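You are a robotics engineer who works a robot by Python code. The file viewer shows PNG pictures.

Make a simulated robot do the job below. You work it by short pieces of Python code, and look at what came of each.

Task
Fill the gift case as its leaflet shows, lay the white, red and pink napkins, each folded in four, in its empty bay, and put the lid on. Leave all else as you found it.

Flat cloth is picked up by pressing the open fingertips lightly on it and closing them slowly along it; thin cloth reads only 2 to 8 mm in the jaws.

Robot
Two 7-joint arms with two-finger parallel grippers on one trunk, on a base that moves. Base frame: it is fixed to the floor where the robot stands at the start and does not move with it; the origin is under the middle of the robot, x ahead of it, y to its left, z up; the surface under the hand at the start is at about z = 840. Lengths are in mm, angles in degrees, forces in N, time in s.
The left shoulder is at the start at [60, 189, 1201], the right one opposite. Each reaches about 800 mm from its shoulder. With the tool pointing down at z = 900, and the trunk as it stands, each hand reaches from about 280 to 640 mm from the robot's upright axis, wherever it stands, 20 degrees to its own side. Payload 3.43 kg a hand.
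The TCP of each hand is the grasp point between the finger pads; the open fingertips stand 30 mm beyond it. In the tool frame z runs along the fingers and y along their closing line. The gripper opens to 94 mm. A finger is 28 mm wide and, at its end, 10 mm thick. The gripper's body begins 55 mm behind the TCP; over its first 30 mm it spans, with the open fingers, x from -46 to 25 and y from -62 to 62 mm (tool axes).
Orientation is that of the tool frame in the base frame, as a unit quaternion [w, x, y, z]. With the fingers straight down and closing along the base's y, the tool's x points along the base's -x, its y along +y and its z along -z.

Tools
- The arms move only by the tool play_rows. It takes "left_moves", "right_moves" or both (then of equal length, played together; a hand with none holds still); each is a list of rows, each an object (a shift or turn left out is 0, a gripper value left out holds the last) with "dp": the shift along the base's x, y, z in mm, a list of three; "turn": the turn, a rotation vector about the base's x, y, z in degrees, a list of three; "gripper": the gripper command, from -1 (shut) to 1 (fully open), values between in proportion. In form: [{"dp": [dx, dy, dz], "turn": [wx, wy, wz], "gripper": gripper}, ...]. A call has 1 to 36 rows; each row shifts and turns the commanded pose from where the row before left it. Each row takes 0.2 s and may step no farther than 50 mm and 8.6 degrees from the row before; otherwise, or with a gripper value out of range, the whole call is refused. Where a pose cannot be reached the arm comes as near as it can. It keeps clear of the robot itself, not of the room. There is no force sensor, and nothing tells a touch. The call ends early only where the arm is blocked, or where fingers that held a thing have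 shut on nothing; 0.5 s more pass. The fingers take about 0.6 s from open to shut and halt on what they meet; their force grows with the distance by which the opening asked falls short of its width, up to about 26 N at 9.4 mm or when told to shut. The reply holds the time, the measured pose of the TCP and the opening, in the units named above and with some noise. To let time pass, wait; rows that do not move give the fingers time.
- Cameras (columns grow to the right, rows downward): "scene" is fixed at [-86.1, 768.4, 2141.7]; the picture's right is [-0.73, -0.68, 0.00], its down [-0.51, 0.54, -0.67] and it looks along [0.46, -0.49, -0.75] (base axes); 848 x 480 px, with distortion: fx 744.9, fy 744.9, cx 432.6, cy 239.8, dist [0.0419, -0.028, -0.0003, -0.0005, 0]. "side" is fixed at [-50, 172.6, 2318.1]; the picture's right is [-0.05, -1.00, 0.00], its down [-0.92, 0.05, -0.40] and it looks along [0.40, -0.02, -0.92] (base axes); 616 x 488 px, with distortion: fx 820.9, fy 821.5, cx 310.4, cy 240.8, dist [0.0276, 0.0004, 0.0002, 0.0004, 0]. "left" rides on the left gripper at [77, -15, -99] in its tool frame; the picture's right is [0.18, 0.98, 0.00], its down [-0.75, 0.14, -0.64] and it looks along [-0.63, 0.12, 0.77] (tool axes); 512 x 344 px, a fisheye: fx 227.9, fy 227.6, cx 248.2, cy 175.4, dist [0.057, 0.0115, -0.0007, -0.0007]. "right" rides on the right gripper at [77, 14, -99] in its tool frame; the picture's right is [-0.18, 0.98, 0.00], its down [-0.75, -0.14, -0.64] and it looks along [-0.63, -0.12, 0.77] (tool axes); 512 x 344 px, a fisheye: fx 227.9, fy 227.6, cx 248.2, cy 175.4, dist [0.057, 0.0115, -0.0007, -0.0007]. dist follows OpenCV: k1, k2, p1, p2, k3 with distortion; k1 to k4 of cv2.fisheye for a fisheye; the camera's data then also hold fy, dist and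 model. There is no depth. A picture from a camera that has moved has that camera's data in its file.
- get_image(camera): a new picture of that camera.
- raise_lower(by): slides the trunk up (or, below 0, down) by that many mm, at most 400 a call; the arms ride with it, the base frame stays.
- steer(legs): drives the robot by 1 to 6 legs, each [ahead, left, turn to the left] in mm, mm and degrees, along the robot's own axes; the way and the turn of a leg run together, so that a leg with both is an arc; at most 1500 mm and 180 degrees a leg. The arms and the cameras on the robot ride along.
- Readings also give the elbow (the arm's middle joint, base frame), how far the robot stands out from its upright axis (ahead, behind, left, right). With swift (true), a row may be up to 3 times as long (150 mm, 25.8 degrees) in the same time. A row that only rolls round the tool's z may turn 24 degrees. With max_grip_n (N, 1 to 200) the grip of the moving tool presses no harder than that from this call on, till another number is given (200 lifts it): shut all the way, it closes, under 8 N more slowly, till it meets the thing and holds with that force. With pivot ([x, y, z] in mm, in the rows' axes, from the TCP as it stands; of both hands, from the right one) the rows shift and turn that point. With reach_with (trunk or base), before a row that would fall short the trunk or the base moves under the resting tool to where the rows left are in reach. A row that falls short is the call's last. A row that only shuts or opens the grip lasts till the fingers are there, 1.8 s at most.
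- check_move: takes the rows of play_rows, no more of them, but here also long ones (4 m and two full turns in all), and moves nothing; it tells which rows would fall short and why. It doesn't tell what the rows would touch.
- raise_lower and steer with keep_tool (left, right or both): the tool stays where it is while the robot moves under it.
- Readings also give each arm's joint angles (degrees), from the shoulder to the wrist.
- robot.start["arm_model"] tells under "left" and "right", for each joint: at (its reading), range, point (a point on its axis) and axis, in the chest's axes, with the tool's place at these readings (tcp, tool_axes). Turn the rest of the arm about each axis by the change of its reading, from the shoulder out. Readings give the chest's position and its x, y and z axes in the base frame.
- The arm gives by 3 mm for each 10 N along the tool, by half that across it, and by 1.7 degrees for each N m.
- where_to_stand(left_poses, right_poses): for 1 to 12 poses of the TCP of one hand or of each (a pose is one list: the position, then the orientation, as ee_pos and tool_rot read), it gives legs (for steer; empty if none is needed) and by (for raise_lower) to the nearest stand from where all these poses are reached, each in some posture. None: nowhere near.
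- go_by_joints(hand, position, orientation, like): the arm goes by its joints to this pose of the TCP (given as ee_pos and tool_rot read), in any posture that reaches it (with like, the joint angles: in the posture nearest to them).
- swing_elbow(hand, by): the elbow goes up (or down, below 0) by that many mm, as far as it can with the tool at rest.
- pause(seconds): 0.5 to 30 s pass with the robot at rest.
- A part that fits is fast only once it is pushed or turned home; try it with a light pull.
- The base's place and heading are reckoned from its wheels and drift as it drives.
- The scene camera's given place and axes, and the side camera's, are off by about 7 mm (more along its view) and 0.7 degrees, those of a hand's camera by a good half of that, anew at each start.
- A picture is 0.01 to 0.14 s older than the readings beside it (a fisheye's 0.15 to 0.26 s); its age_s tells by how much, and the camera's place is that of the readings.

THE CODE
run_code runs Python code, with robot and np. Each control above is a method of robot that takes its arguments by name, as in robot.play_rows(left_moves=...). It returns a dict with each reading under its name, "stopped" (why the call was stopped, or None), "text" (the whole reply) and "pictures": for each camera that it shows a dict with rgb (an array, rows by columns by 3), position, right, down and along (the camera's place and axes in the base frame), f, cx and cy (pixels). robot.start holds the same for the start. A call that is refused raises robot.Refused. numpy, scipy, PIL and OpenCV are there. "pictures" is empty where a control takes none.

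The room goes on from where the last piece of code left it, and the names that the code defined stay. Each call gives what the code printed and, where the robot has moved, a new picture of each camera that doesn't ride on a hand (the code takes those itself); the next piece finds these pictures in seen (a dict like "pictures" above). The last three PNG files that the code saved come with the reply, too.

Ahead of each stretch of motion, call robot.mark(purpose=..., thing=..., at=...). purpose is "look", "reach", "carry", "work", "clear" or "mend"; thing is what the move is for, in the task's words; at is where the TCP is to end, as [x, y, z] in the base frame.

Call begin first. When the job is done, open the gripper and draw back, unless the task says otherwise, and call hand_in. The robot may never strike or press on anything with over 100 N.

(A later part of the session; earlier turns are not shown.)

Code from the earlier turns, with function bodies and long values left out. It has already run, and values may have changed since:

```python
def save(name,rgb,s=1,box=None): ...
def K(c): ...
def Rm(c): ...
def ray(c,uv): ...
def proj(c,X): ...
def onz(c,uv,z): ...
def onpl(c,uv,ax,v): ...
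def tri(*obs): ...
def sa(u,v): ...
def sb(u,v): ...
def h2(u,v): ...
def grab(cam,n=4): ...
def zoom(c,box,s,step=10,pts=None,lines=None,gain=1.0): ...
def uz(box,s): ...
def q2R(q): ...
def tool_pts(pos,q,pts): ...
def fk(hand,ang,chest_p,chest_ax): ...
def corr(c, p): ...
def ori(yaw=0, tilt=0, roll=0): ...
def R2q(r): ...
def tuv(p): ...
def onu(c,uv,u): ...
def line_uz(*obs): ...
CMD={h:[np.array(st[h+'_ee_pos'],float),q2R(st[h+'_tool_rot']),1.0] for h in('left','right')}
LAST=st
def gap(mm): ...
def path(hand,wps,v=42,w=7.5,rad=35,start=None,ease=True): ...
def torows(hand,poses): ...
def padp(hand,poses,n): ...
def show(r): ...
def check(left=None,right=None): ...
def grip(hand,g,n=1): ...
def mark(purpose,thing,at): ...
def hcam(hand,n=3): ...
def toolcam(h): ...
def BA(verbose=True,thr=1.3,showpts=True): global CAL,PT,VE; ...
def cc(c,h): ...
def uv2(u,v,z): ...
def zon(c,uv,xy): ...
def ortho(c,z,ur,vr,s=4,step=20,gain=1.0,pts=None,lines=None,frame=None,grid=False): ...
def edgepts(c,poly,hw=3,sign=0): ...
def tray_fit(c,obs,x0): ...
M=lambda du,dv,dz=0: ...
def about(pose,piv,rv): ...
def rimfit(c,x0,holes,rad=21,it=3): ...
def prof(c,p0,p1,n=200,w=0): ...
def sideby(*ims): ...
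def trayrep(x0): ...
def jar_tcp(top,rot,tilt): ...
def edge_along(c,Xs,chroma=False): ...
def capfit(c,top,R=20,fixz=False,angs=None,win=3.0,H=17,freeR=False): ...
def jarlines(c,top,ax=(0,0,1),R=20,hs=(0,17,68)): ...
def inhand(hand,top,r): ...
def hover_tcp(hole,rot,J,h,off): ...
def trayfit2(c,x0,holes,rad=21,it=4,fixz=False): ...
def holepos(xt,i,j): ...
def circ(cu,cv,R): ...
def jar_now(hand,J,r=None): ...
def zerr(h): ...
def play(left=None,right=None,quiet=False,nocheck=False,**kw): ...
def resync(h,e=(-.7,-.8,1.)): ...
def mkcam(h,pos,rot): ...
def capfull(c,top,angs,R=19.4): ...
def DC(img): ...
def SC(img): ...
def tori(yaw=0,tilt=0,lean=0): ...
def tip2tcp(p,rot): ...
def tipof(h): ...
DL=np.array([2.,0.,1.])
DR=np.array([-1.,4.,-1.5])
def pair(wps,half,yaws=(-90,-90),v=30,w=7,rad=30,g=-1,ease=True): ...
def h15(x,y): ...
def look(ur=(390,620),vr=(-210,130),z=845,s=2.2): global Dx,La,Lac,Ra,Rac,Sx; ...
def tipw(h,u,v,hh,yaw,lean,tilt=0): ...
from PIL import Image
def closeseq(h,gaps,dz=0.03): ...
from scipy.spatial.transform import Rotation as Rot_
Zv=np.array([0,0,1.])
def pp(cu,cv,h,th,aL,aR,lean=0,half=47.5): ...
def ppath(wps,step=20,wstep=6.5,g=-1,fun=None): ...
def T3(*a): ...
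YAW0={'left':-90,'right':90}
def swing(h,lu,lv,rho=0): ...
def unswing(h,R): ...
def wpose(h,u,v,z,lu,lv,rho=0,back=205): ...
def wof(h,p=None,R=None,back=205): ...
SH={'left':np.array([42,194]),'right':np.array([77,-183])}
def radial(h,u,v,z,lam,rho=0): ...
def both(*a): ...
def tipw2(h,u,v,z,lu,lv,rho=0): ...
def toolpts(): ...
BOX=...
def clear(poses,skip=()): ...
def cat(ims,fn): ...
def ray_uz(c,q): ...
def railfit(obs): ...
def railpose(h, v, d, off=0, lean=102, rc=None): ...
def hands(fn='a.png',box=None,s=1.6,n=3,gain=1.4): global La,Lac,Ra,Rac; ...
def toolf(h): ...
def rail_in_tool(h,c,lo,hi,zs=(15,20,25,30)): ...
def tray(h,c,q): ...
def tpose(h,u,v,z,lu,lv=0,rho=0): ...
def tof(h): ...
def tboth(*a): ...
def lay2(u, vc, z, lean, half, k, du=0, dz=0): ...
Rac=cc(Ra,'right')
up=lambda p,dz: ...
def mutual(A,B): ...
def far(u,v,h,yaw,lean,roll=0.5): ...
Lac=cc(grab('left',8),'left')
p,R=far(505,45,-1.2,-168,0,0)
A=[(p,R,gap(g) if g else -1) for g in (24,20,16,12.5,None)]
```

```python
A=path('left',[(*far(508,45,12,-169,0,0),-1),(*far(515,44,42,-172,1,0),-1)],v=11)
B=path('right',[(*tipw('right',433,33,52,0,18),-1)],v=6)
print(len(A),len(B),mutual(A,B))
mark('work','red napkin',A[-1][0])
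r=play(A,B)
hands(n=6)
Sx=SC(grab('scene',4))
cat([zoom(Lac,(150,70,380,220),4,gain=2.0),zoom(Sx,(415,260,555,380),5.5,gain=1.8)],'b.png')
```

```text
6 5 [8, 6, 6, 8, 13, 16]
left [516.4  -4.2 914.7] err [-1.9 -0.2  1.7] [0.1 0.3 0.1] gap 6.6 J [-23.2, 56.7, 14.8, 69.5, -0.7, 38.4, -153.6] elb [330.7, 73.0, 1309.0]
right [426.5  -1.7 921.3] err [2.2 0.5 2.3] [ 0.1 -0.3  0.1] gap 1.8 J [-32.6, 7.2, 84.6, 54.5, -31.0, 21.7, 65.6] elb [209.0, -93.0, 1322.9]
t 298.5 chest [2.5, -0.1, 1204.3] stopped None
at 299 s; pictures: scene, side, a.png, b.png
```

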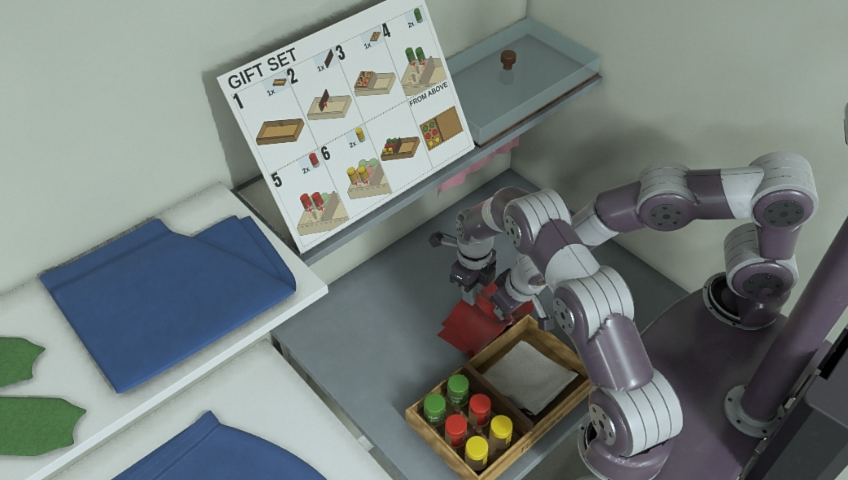

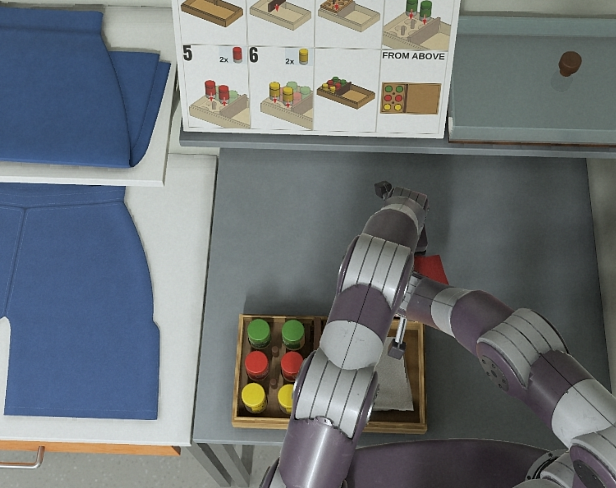

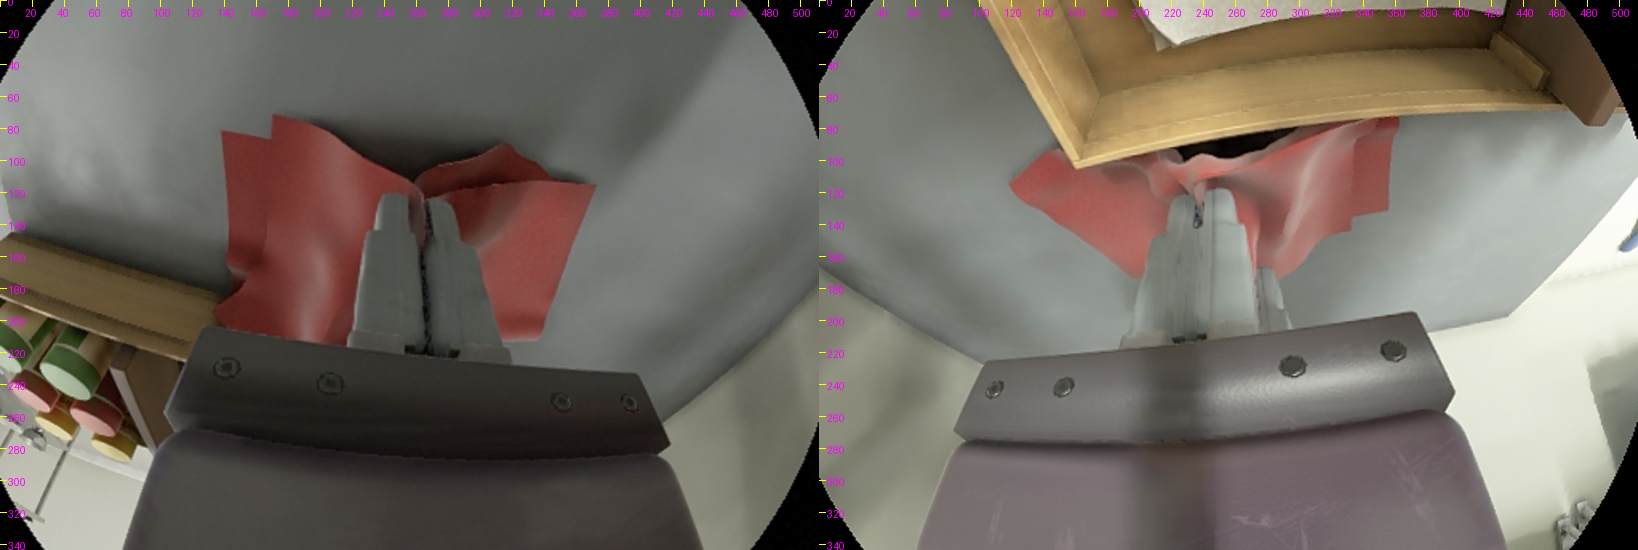

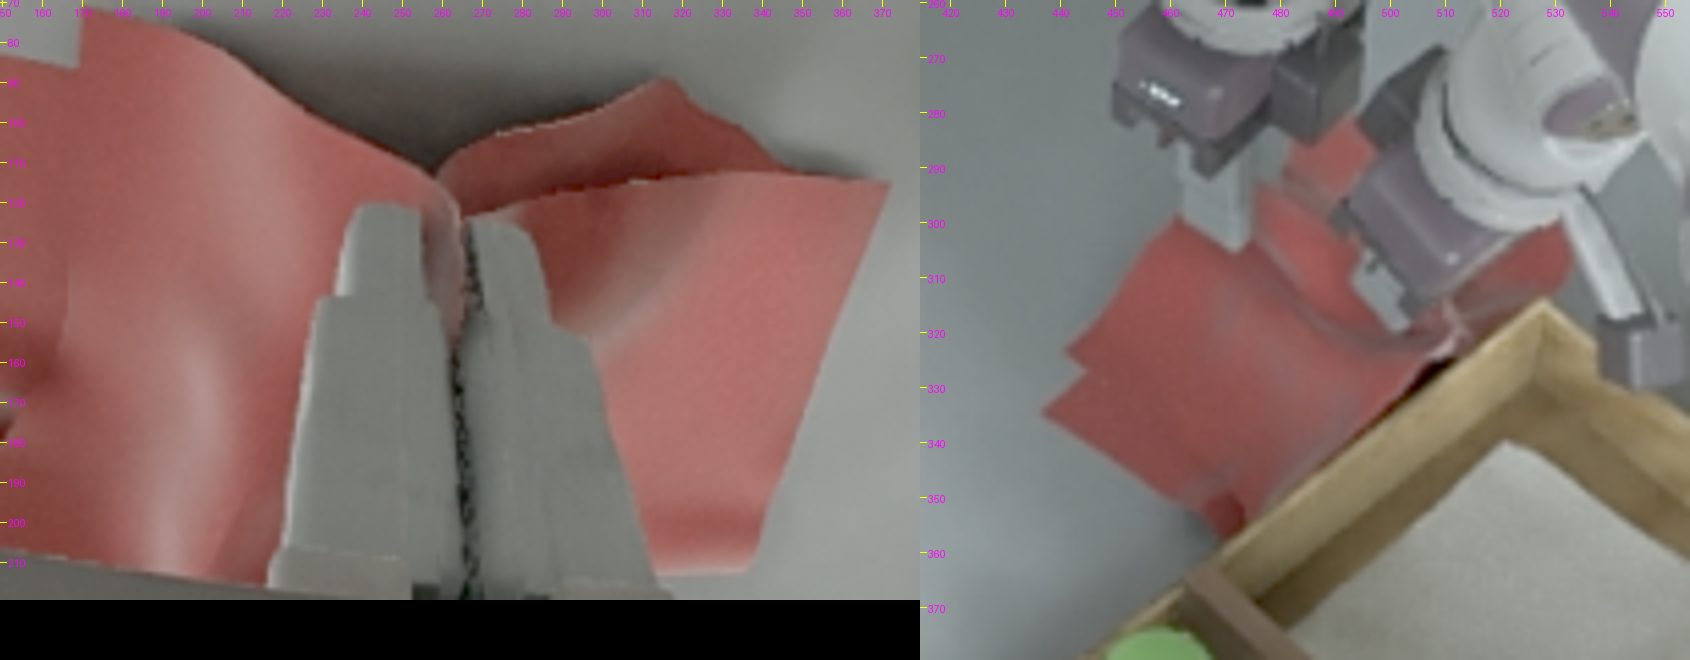

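```python
print([tuv(onz(Lac,q,843)).round(0) for q in ((138.5,81),(316,89),(170,71),(372,115))])
def pq(cu,cv,h,th,aL,aR,lean,half,dh):
    o=pp(cu,cv,h,th,aL,aR,lean,half)
    return [(o[0][0]+np.array([0,0,dh]),o[0][1]),o[1]]
s0=(474,38.5,52,7.6,1,18,0,41.4,-10)
o=pq(*s0); print(o[0][0]-CMD['left'][0],o[1][0]-CMD['right'][0],np.degrees((o[0][1]*CMD['left'][1].inv()).magnitude()),np.degrees((o[1][1]*CMD['right'][1].inv()).magnitude()))
w=[s0,(478,40,75,8,1,19,0,39.8,-9),(478,42,120,12,1,20,2,39.8,-8),(472,45,155,20,0,20,4,39.8,-8)]
A,B=ppath(w,step=15,fun=pq); print(len(A),mutual(A,B),clear(A)['shelf'],check(A,B))
```

```text
[array([517., 141., 843.]), array([552.,   7., 843.]), array([531., 117., 843.]), array([551., -50., 843.])]
[ 0. -0.  0.] [-0.1 -1.2  0. ] 0.4000000000000022 7.600000000000001
10 [23, 22, 23, 23, 23, 22, 22, 22, 22, 23] (0, 6) every row is in reach
at 299 s; pictures: scene, side
```

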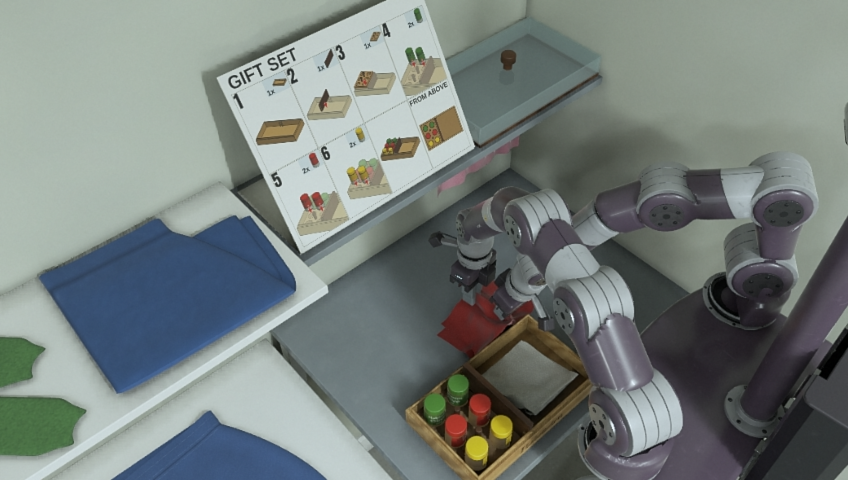

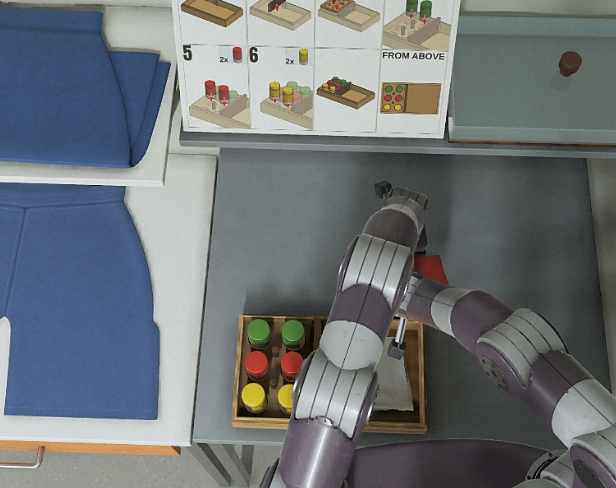

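```python
def pq(cu,cv,h,th,aL,aR,lean,half,dh,yr=0):
    o=pp(cu,cv,h,th,aL,aR,lean,half)
    tip=o[1][0]+30*o[1][1].apply([0,0,1]); R=Rot_.from_rotvec(Zv*np.radians(yr))*o[1][1]
    return [(o[0][0]+np.array([0,0,dh]),o[0][1]),(tip-30*R.apply([0,0,1]),R)]
s0=(474,39,52,7.6,1,18,0,41.4,-10,-7.6)
w=[s0,(477,40,75,8,1,18,3,39.8,-9,-4),(476,42,115,12,1,18,8,39.8,-8,0),(470,45,150,20,0,18,10,39.8,-8,0)]
A,B=ppath(w,step=15,fun=pq); print(len(A),mutual(A,B),clear(A)['shelf'],clear(B)['case'])
assert clear(A)['shelf'][0]>12
mark('work','red napkin',A[-1][0])
r=play(A,B)
hands(n=4)
Sx=SC(grab('scene',4))
zoom(Sx,(420,210,580,380),6,gain=1.8).save('b.png')
```

```text
9 [16, 15, 15, 15, 16, 15, 15, 16, 16] (25, 4) (13, 0)
left [ 507.1   11.8 1014.9] err [-0.3  0.   2.4] [0.2 0.4 0.1] gap 6.6 J [-23.0, 33.5, 23.9, 80.7, -5.8, 32.8, -137.6] elb [280.9, 94.9, 1396.0]
right [ 420.    -6.5 1017. ] err [0.7 0.  1.9] [ 0.2 -0.1 -0.2] gap 1.8 J [-32.7, -12.3, 77.8, 78.1, -46.8, 15.5, 60.9] elb [165.1, -121.0, 1397.0]
t 300.8 chest [2.0, -0.2, 1207.2] stopped None
at 302 s; pictures: scene, side, a.png, b.png
```

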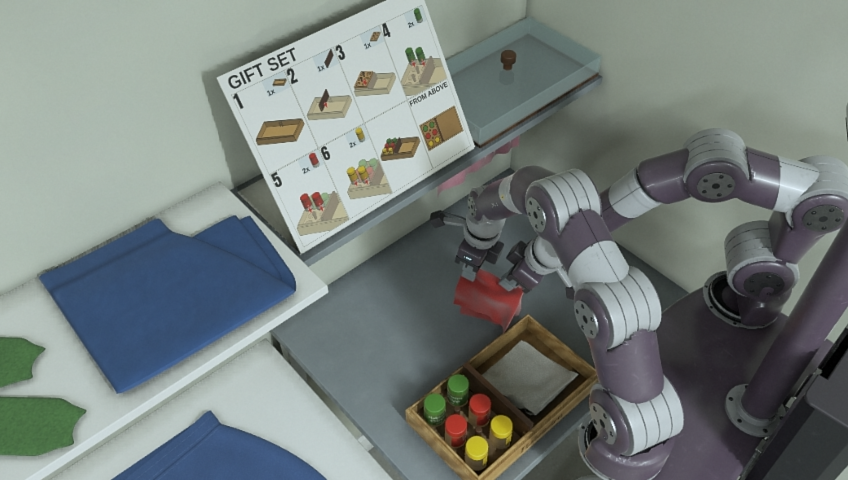

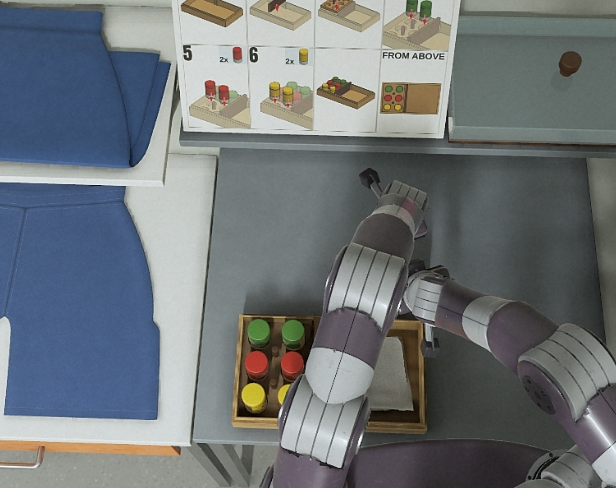

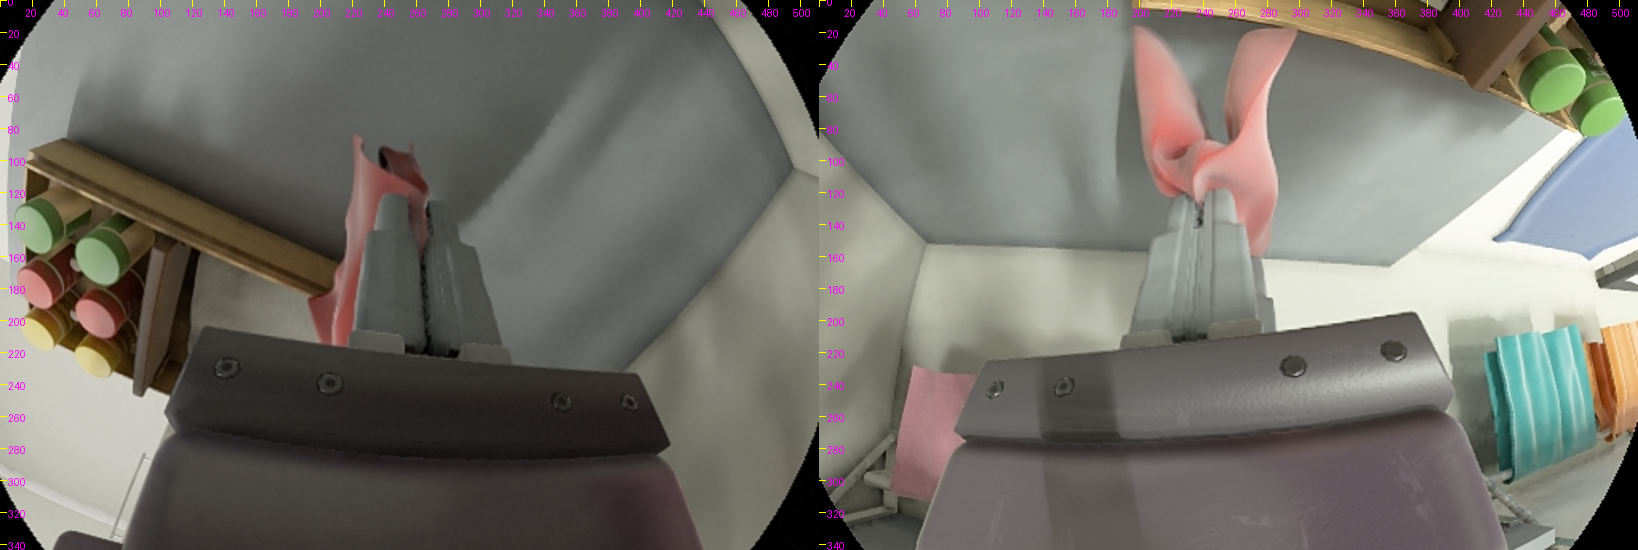

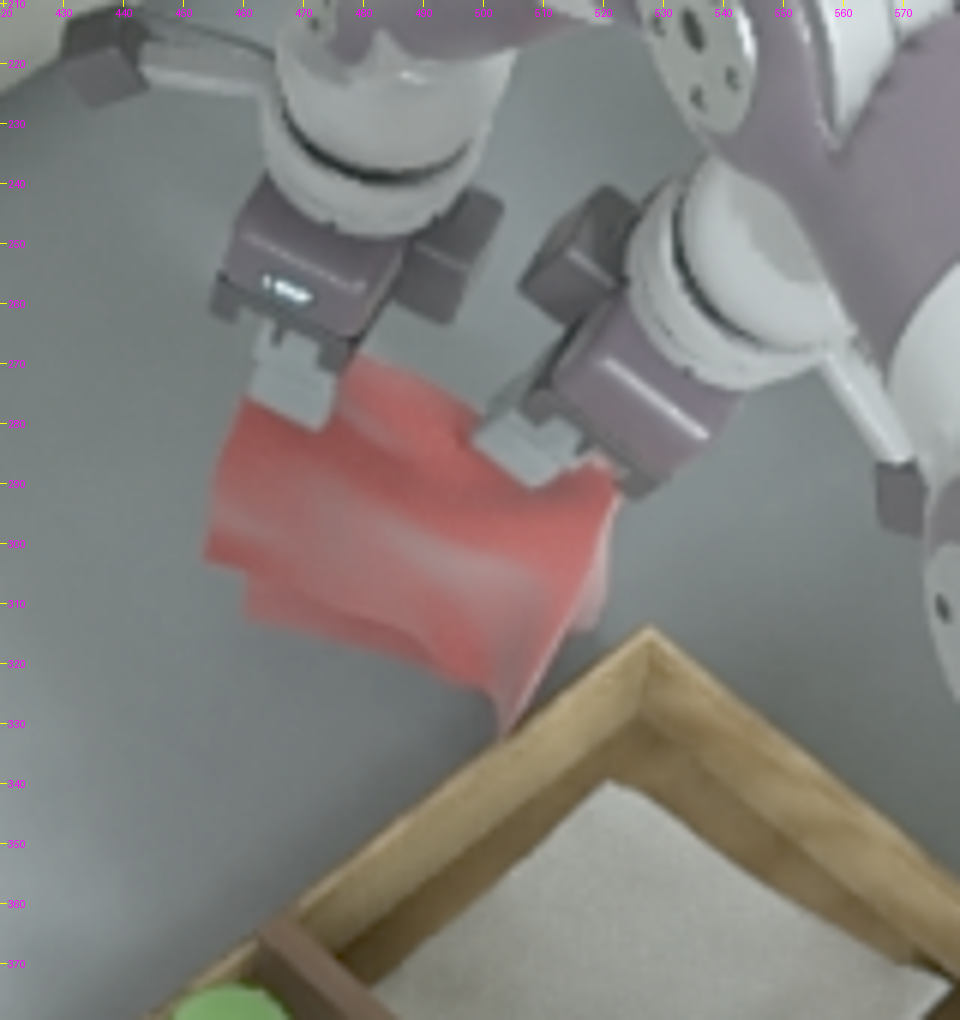

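```python
w=[w[-1],(462,62,158,50,-1,17,9,39.8,-8,0),(452,92,152,82,-2,16,8,39.8,-8,0),(448,100,142,90,-2,16,8,39.8,-8,0)]
A,B=ppath(w,step=18,wstep=6,fun=pq); print(len(A),min(mutual(A,B)),clear(A)['shelf'],clear(B)['case'])
mark('carry','red napkin',A[-1][0])
r=play(A,B)
hands(n=6)
Sx=SC(grab('scene',4)); Dx=DC(grab('side',4))
cat([zoom(Sx,(420,250,540,380),6,gain=1.8),zoom(Dx,(340,240,440,330),7,gain=1.6)],'b.png')
cat([zoom(Lac,(180,50,330,220),5,gain=2.0),zoom(Rac,(170,10,320,180),5,gain=1.3)],'c.png')
```

```text
15 16 (33, 0) (83, 14)
left [ 455.8   97.8 1006.3] err [-1.1 -1.3  1.6] [-0.3  0.2  0.3] gap 6.6 J [-12.4, 20.3, 33.4, 94.6, 3.3, 23.6, -85.7] elb [259.0, 145.0, 1422.0]
right [ 445.6   16.6 1011.2] err [-0.7  1.8  2.1] [0.5 0.5 0.2] gap 1.8 J [-23.0, 45.8, -12.7, 119.8, -138.5, -16.6, 78.2] elb [271.1, -99.0, 1432.0]
t 305.4 chest [2.1, 0.2, 1207.1] stopped None
at 306 s; pictures: scene, side, a.png, b.png, c.png
```

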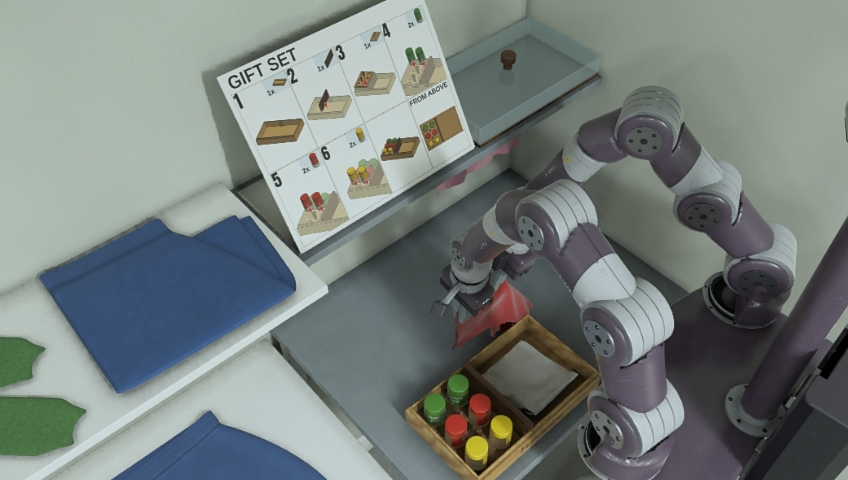

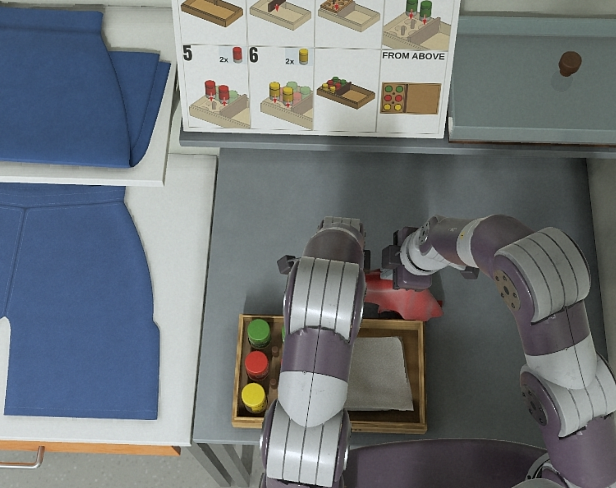

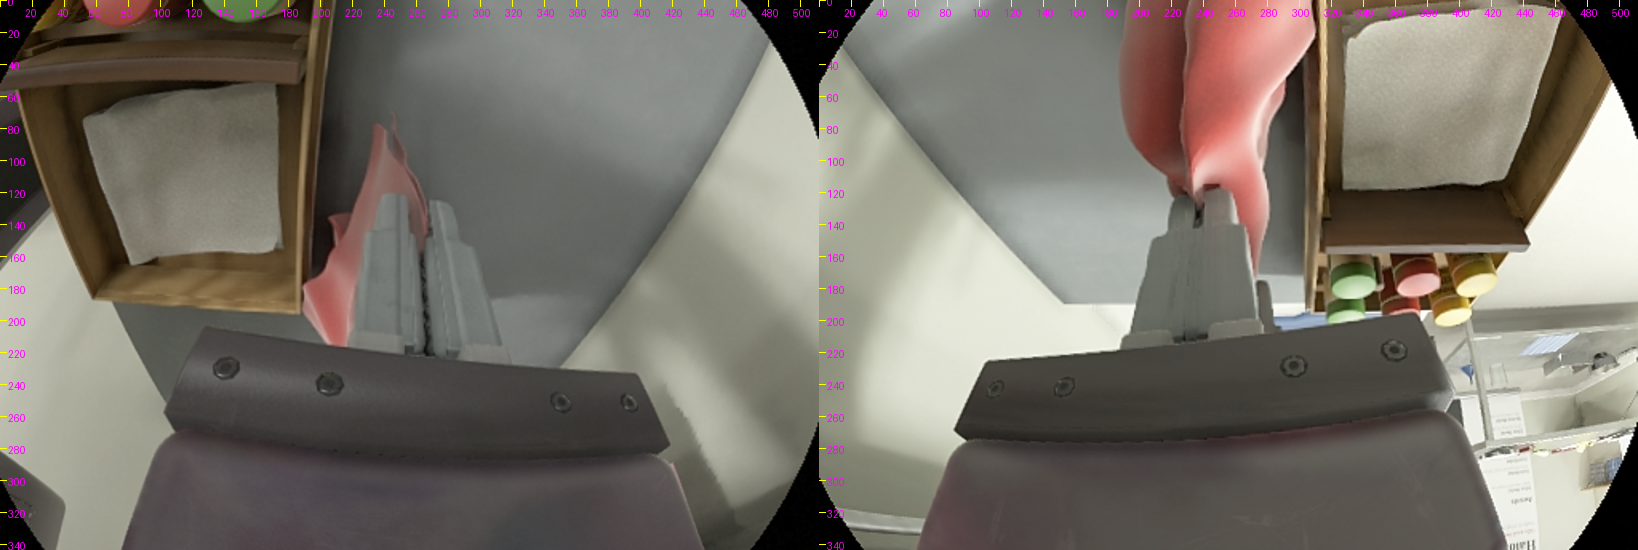

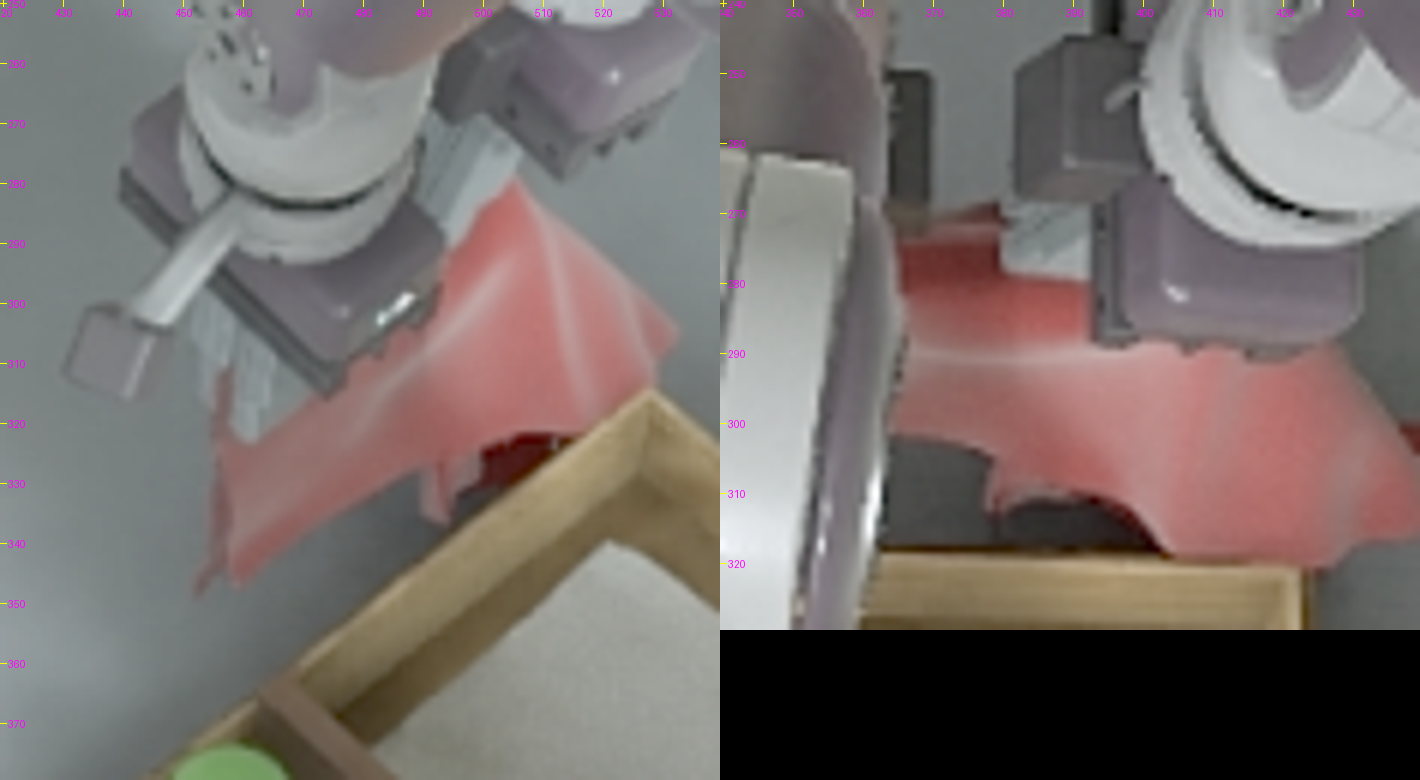

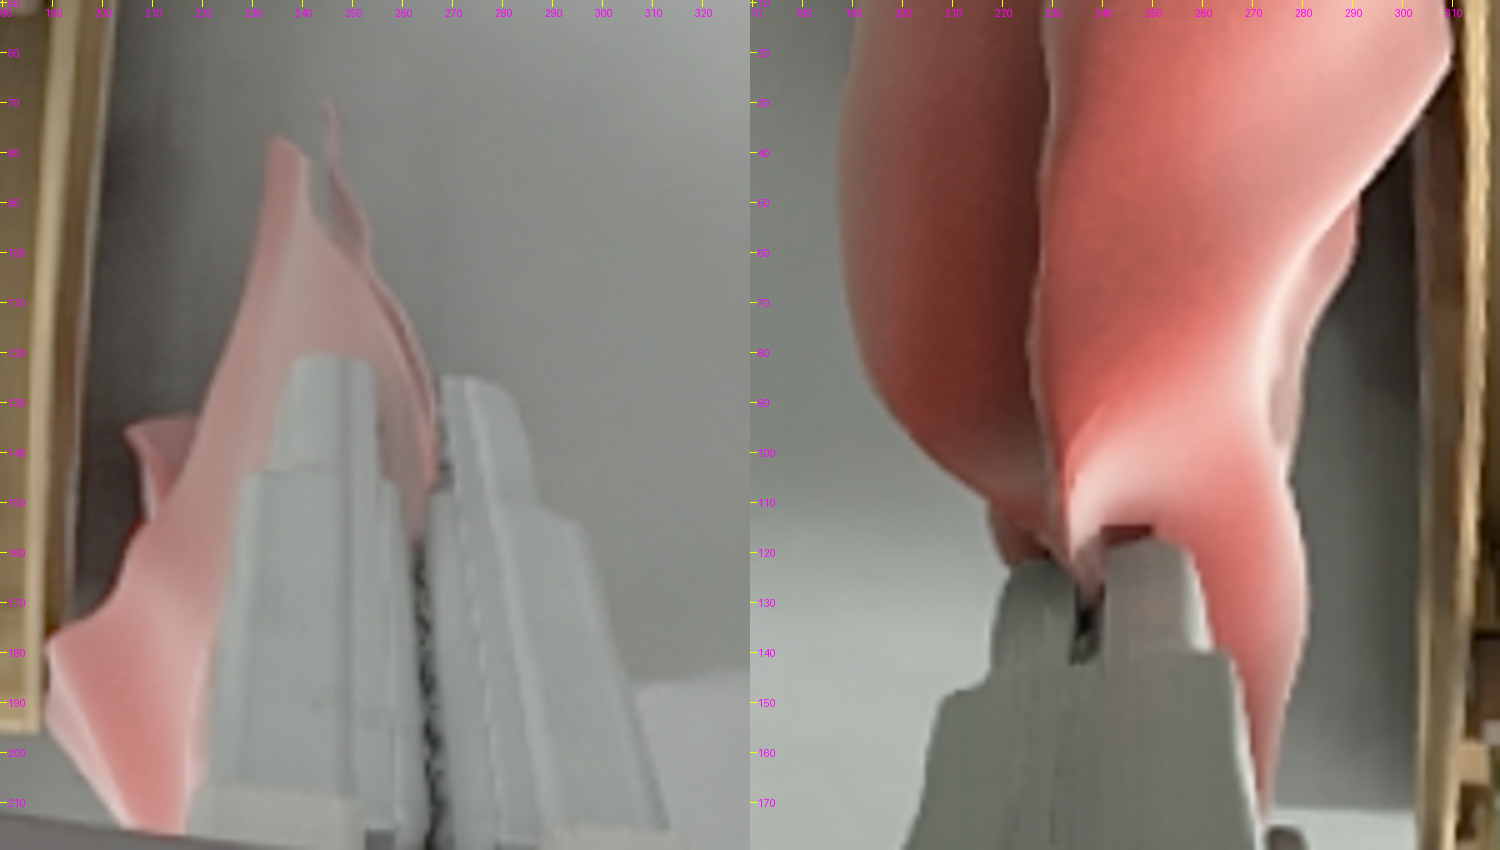

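```python
w=[(448,100,142,90,-2,16,8,39.8,-8,0),(468,88,116,90,-2,16,13,39.8,-6,0),(520,62,72,90,-2,16,22,39.8,-4,0),(575,46,36,90,-2,16,29,39.8,0,0),(598,42,20,90,-2,16,32,39.8,0,0)]
A,B=ppath(w,step=17,wstep=5,fun=pq); print(len(A),min(mutual(A,B)),clear(A),clear(B))
mark('mend','red napkin',A[-1][0])
r=play(A,B)
look(ur=(400,660),vr=(-160,180),z=845,s=2.2)
```

```text
15 14 {'shelf': (85, 0), 'leaflet': (88, 0), 'wshelf': (205, 0), 'wall': (380, 14), 'case': (67, 3), 'jars': (71, 1), 'table': (9, 14)} {'shelf': (88, 0), 'leaflet': (90, 0), 'wshelf': (351, 0), 'wall': (215, 14), 'case': (65, 3), 'jars': (125, 0), 'table': (4, 14)}
left [589.1  25.7 888.3] err [-0.2 -2.8  1.9] [-0.1  0.4 -0.2] gap 6.6 J [-19.0, 41.4, 61.5, 39.4, -38.6, 7.9, -40.0] elb [297.9, 107.1, 1257.1]
right [577.9 -52.9 885.2] err [-1.1  2.9  2.2] [0.7 0.3 0.7] gap 1.8 J [-11.9, 66.4, 0.2, 96.6, -22.9, -19.5, -53.9] elb [357.9, -126.0, 1302.0]
t 309.3 chest [2.8, -0.1, 1206.9] stopped None
at 309 s; pictures: scene, side, a.png, b.png
```

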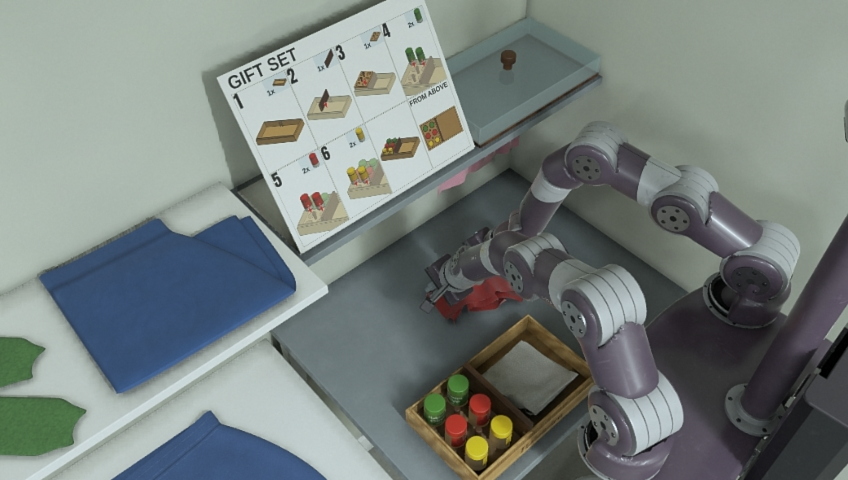

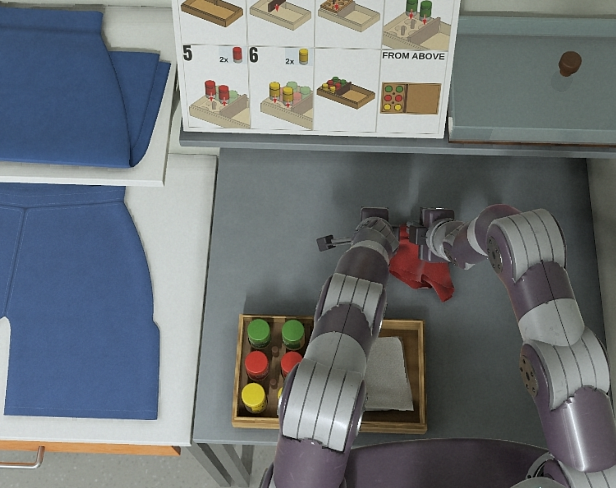

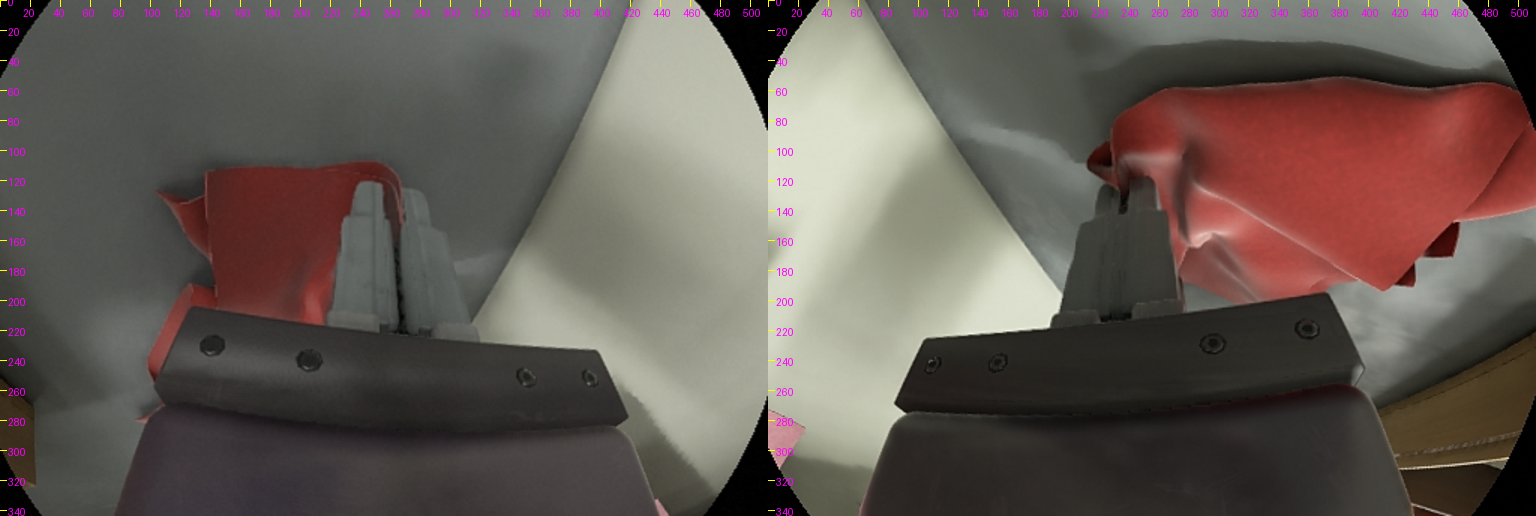

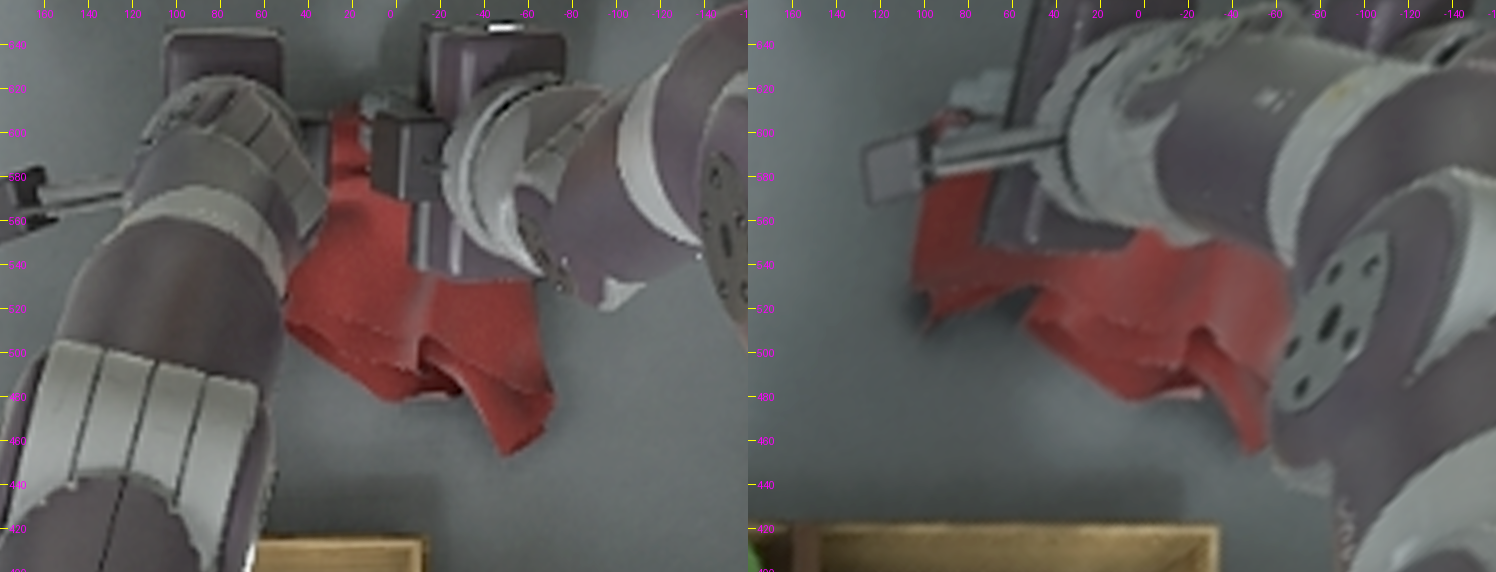

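```python
import inspect
look((400,680),(-140,220),845,3)
```

```text
at 309 s; pictures: a.png
```

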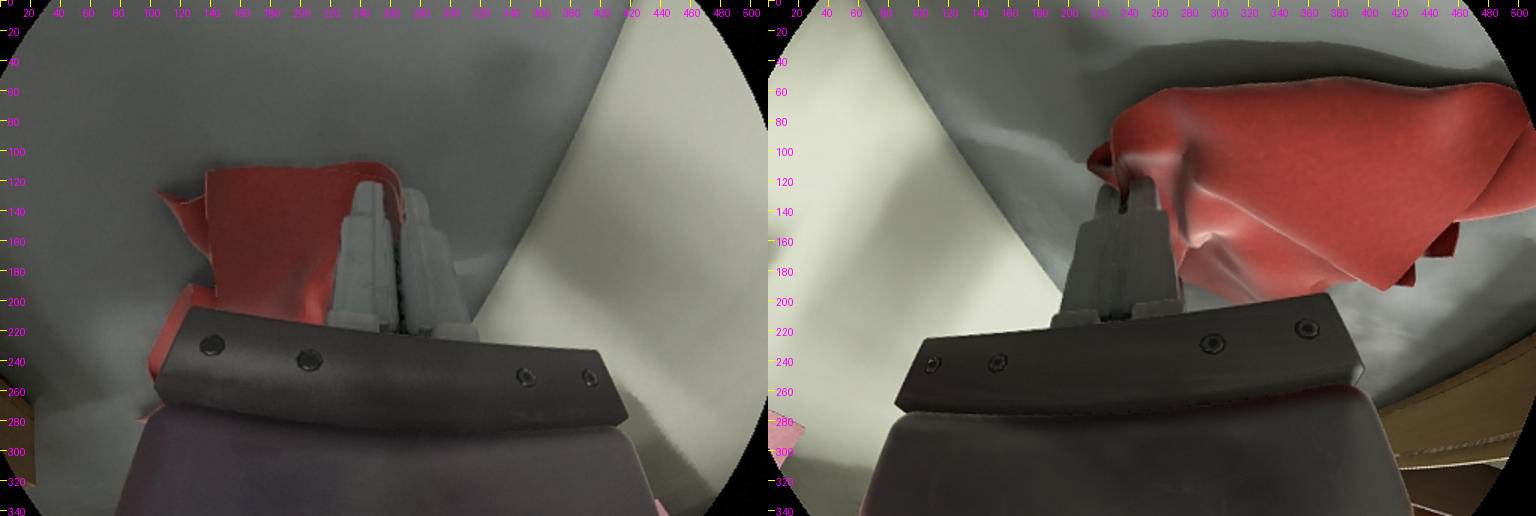

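```python
print(DL,DR,YAW0,SH,BOX)
Sx=grab('scene');Dx=grab('side')
Image.fromarray(Sx['rgb']).resize((1696,960),Image.BICUBIC).save('s.png')
sideby(ortho(DC(Dx),845,(400,680),(-140,220),2.2,20,gain=1.2),ortho(SC(Sx),845,(400,680),(-140,220),2.2,20,gain=1.2)).save('b.png')
```

```text
[2. 0. 1.] [-1.   4.  -1.5] {'left': -90, 'right': 90} {'left': array([ 42, 194]), 'right': array([  77, -183])} {'shelf': ((548, 776), (-345, 400), (1228, 1243)), 'leaflet': ((548, 776), (-5, 395), (1243, 1560)), 'wshelf': ((465, 800), (400, 900), (1245, 1275)), 'wall': ((-200, 800), (-900, -341), (0, 3000)), 'case': ((207, 407), (-10, 328), (840, 893)), 'jars': ((225, 390), (178, 310), (840, 916)), 'table': ((180, 776), (-345, 395), (700, 840))}
at 309 s; pictures: s.png, b.png
```

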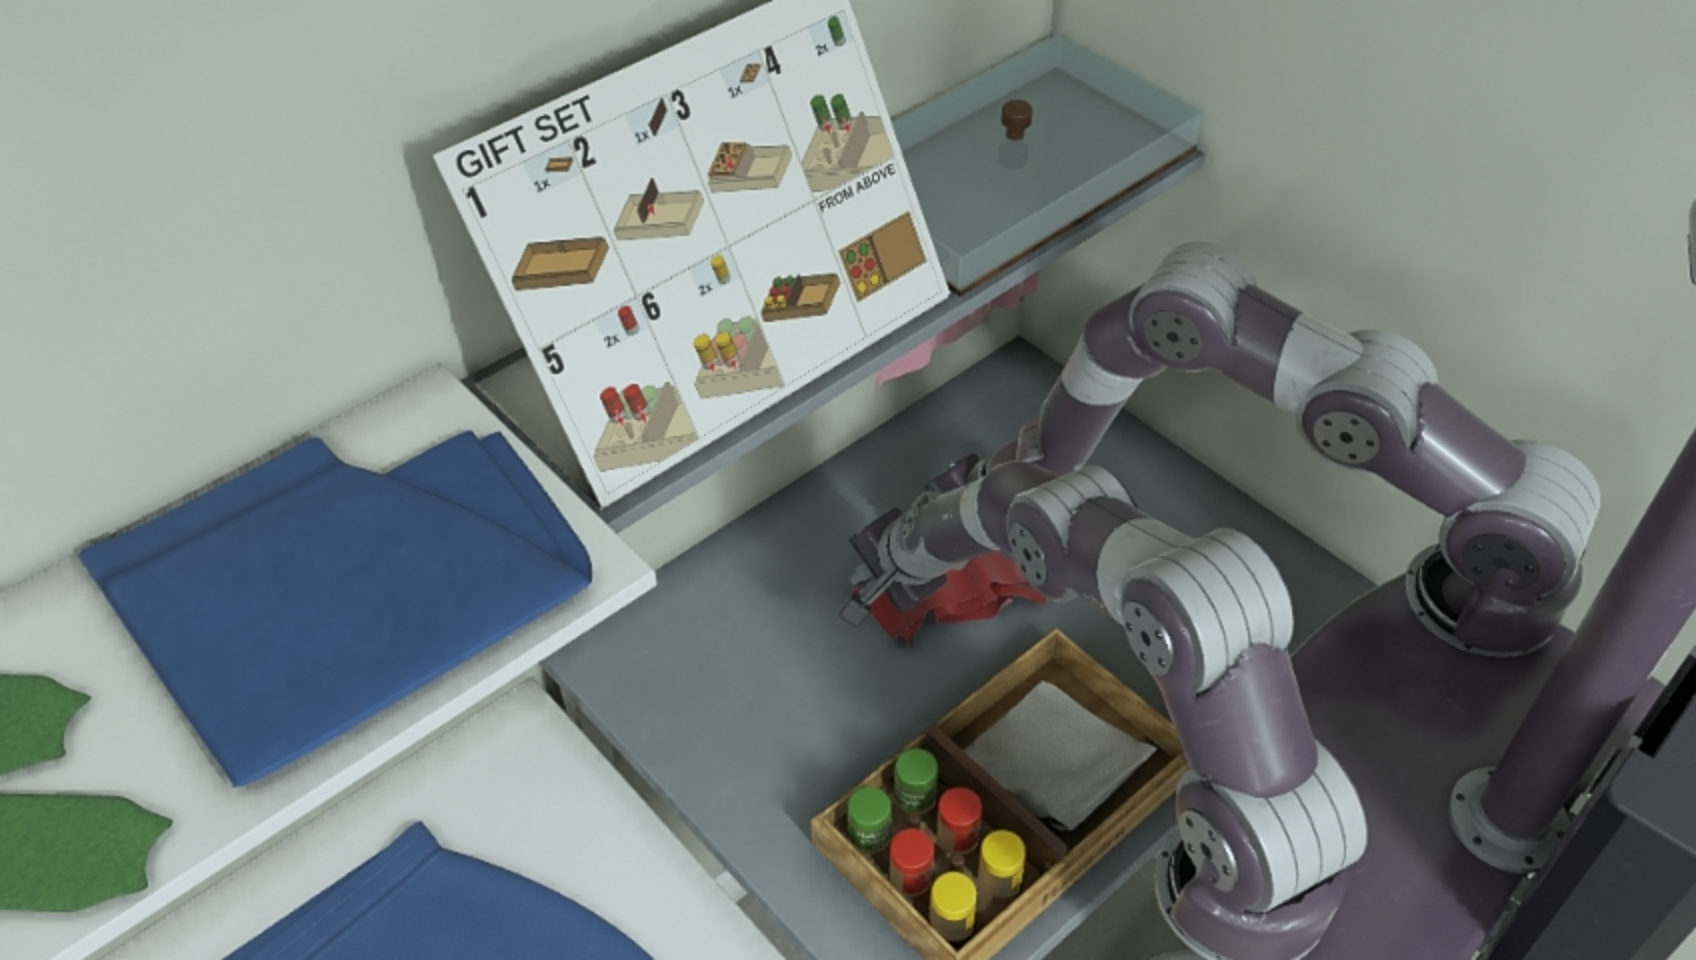

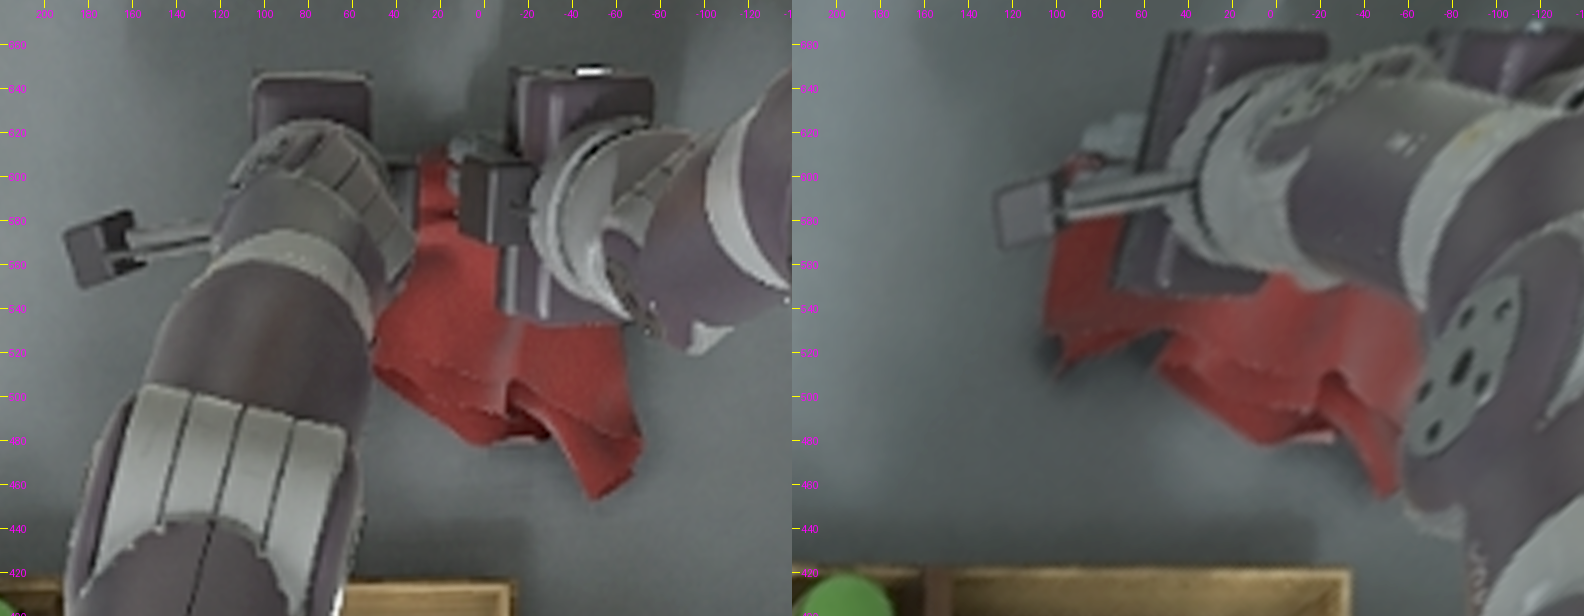

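```python
print(tof('left'),tof('right'))
print(LAST['left_joint_angles'] if 'left_joint_angles' in LAST else [k for k in LAST])
# hover candidates
def tpY(h,u,v,z,lu,lv,yaw): return tpose(h,u,v,z,lu,lv,yaw-YAW0[h])
l0=tof('left'); r0=tof('right')
W=[tuple(l0)+tuple(r0),
   (575,100,915,28,-5,0, 575,2,915,26,8,0),
   (520,190,945,10,-2,35, 545,30,935,16,9,-40),
   (490,245,950,3,0,70, 535,75,915,5,3,-90)]
A,B=ppath(W,step=28,wstep=7,g=gap(30),fun=tboth)
print(len(A),check(A,B)); print(mutual(A,B)); print(clear(A),clear(B))
```

```text
[600.   81.8 861.   32.   -2.1  -0.6] [597.    6.2 858.5  31.1  16.8   4.6]
['stopped', 'text', 'time_s', 'left_ee_pos', 'left_tool_rot', 'left_finger_gap', 'left_joint angles', 'left_elbow', 'right_ee_pos', 'right_tool_rot', 'right_finger_gap', 'right_joint angles', 'right_elbow', "left joints allow a turn about the tool's z of", "right joints allow a turn about the tool's z of", 'trunk travel left (down, up)', 'robot x, y, heading', 'stands out', 'chest position', 'chest axes', 'pictures']
19 every row is in reach
[15, 18, 21, 26, 29, 30, 31, 32, 33, 36, 40, 44, 49, 54, 59, 58, 50, 44, 41]
{'shelf': (23, 15), 'leaflet': (28, 14), 'wshelf': (110, 18), 'wall': (382, 0), 'case': (84, 18), 'jars': (86, 18), 'table': (18, 0)} {'shelf': (23, 14), 'leaflet': (37, 14), 'wshelf': (296, 18), 'wall': (217, 0), 'case': (85, 0), 'jars': (138, 18), 'table': (14, 0)}
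at 309 s; pictures: scene, side
```

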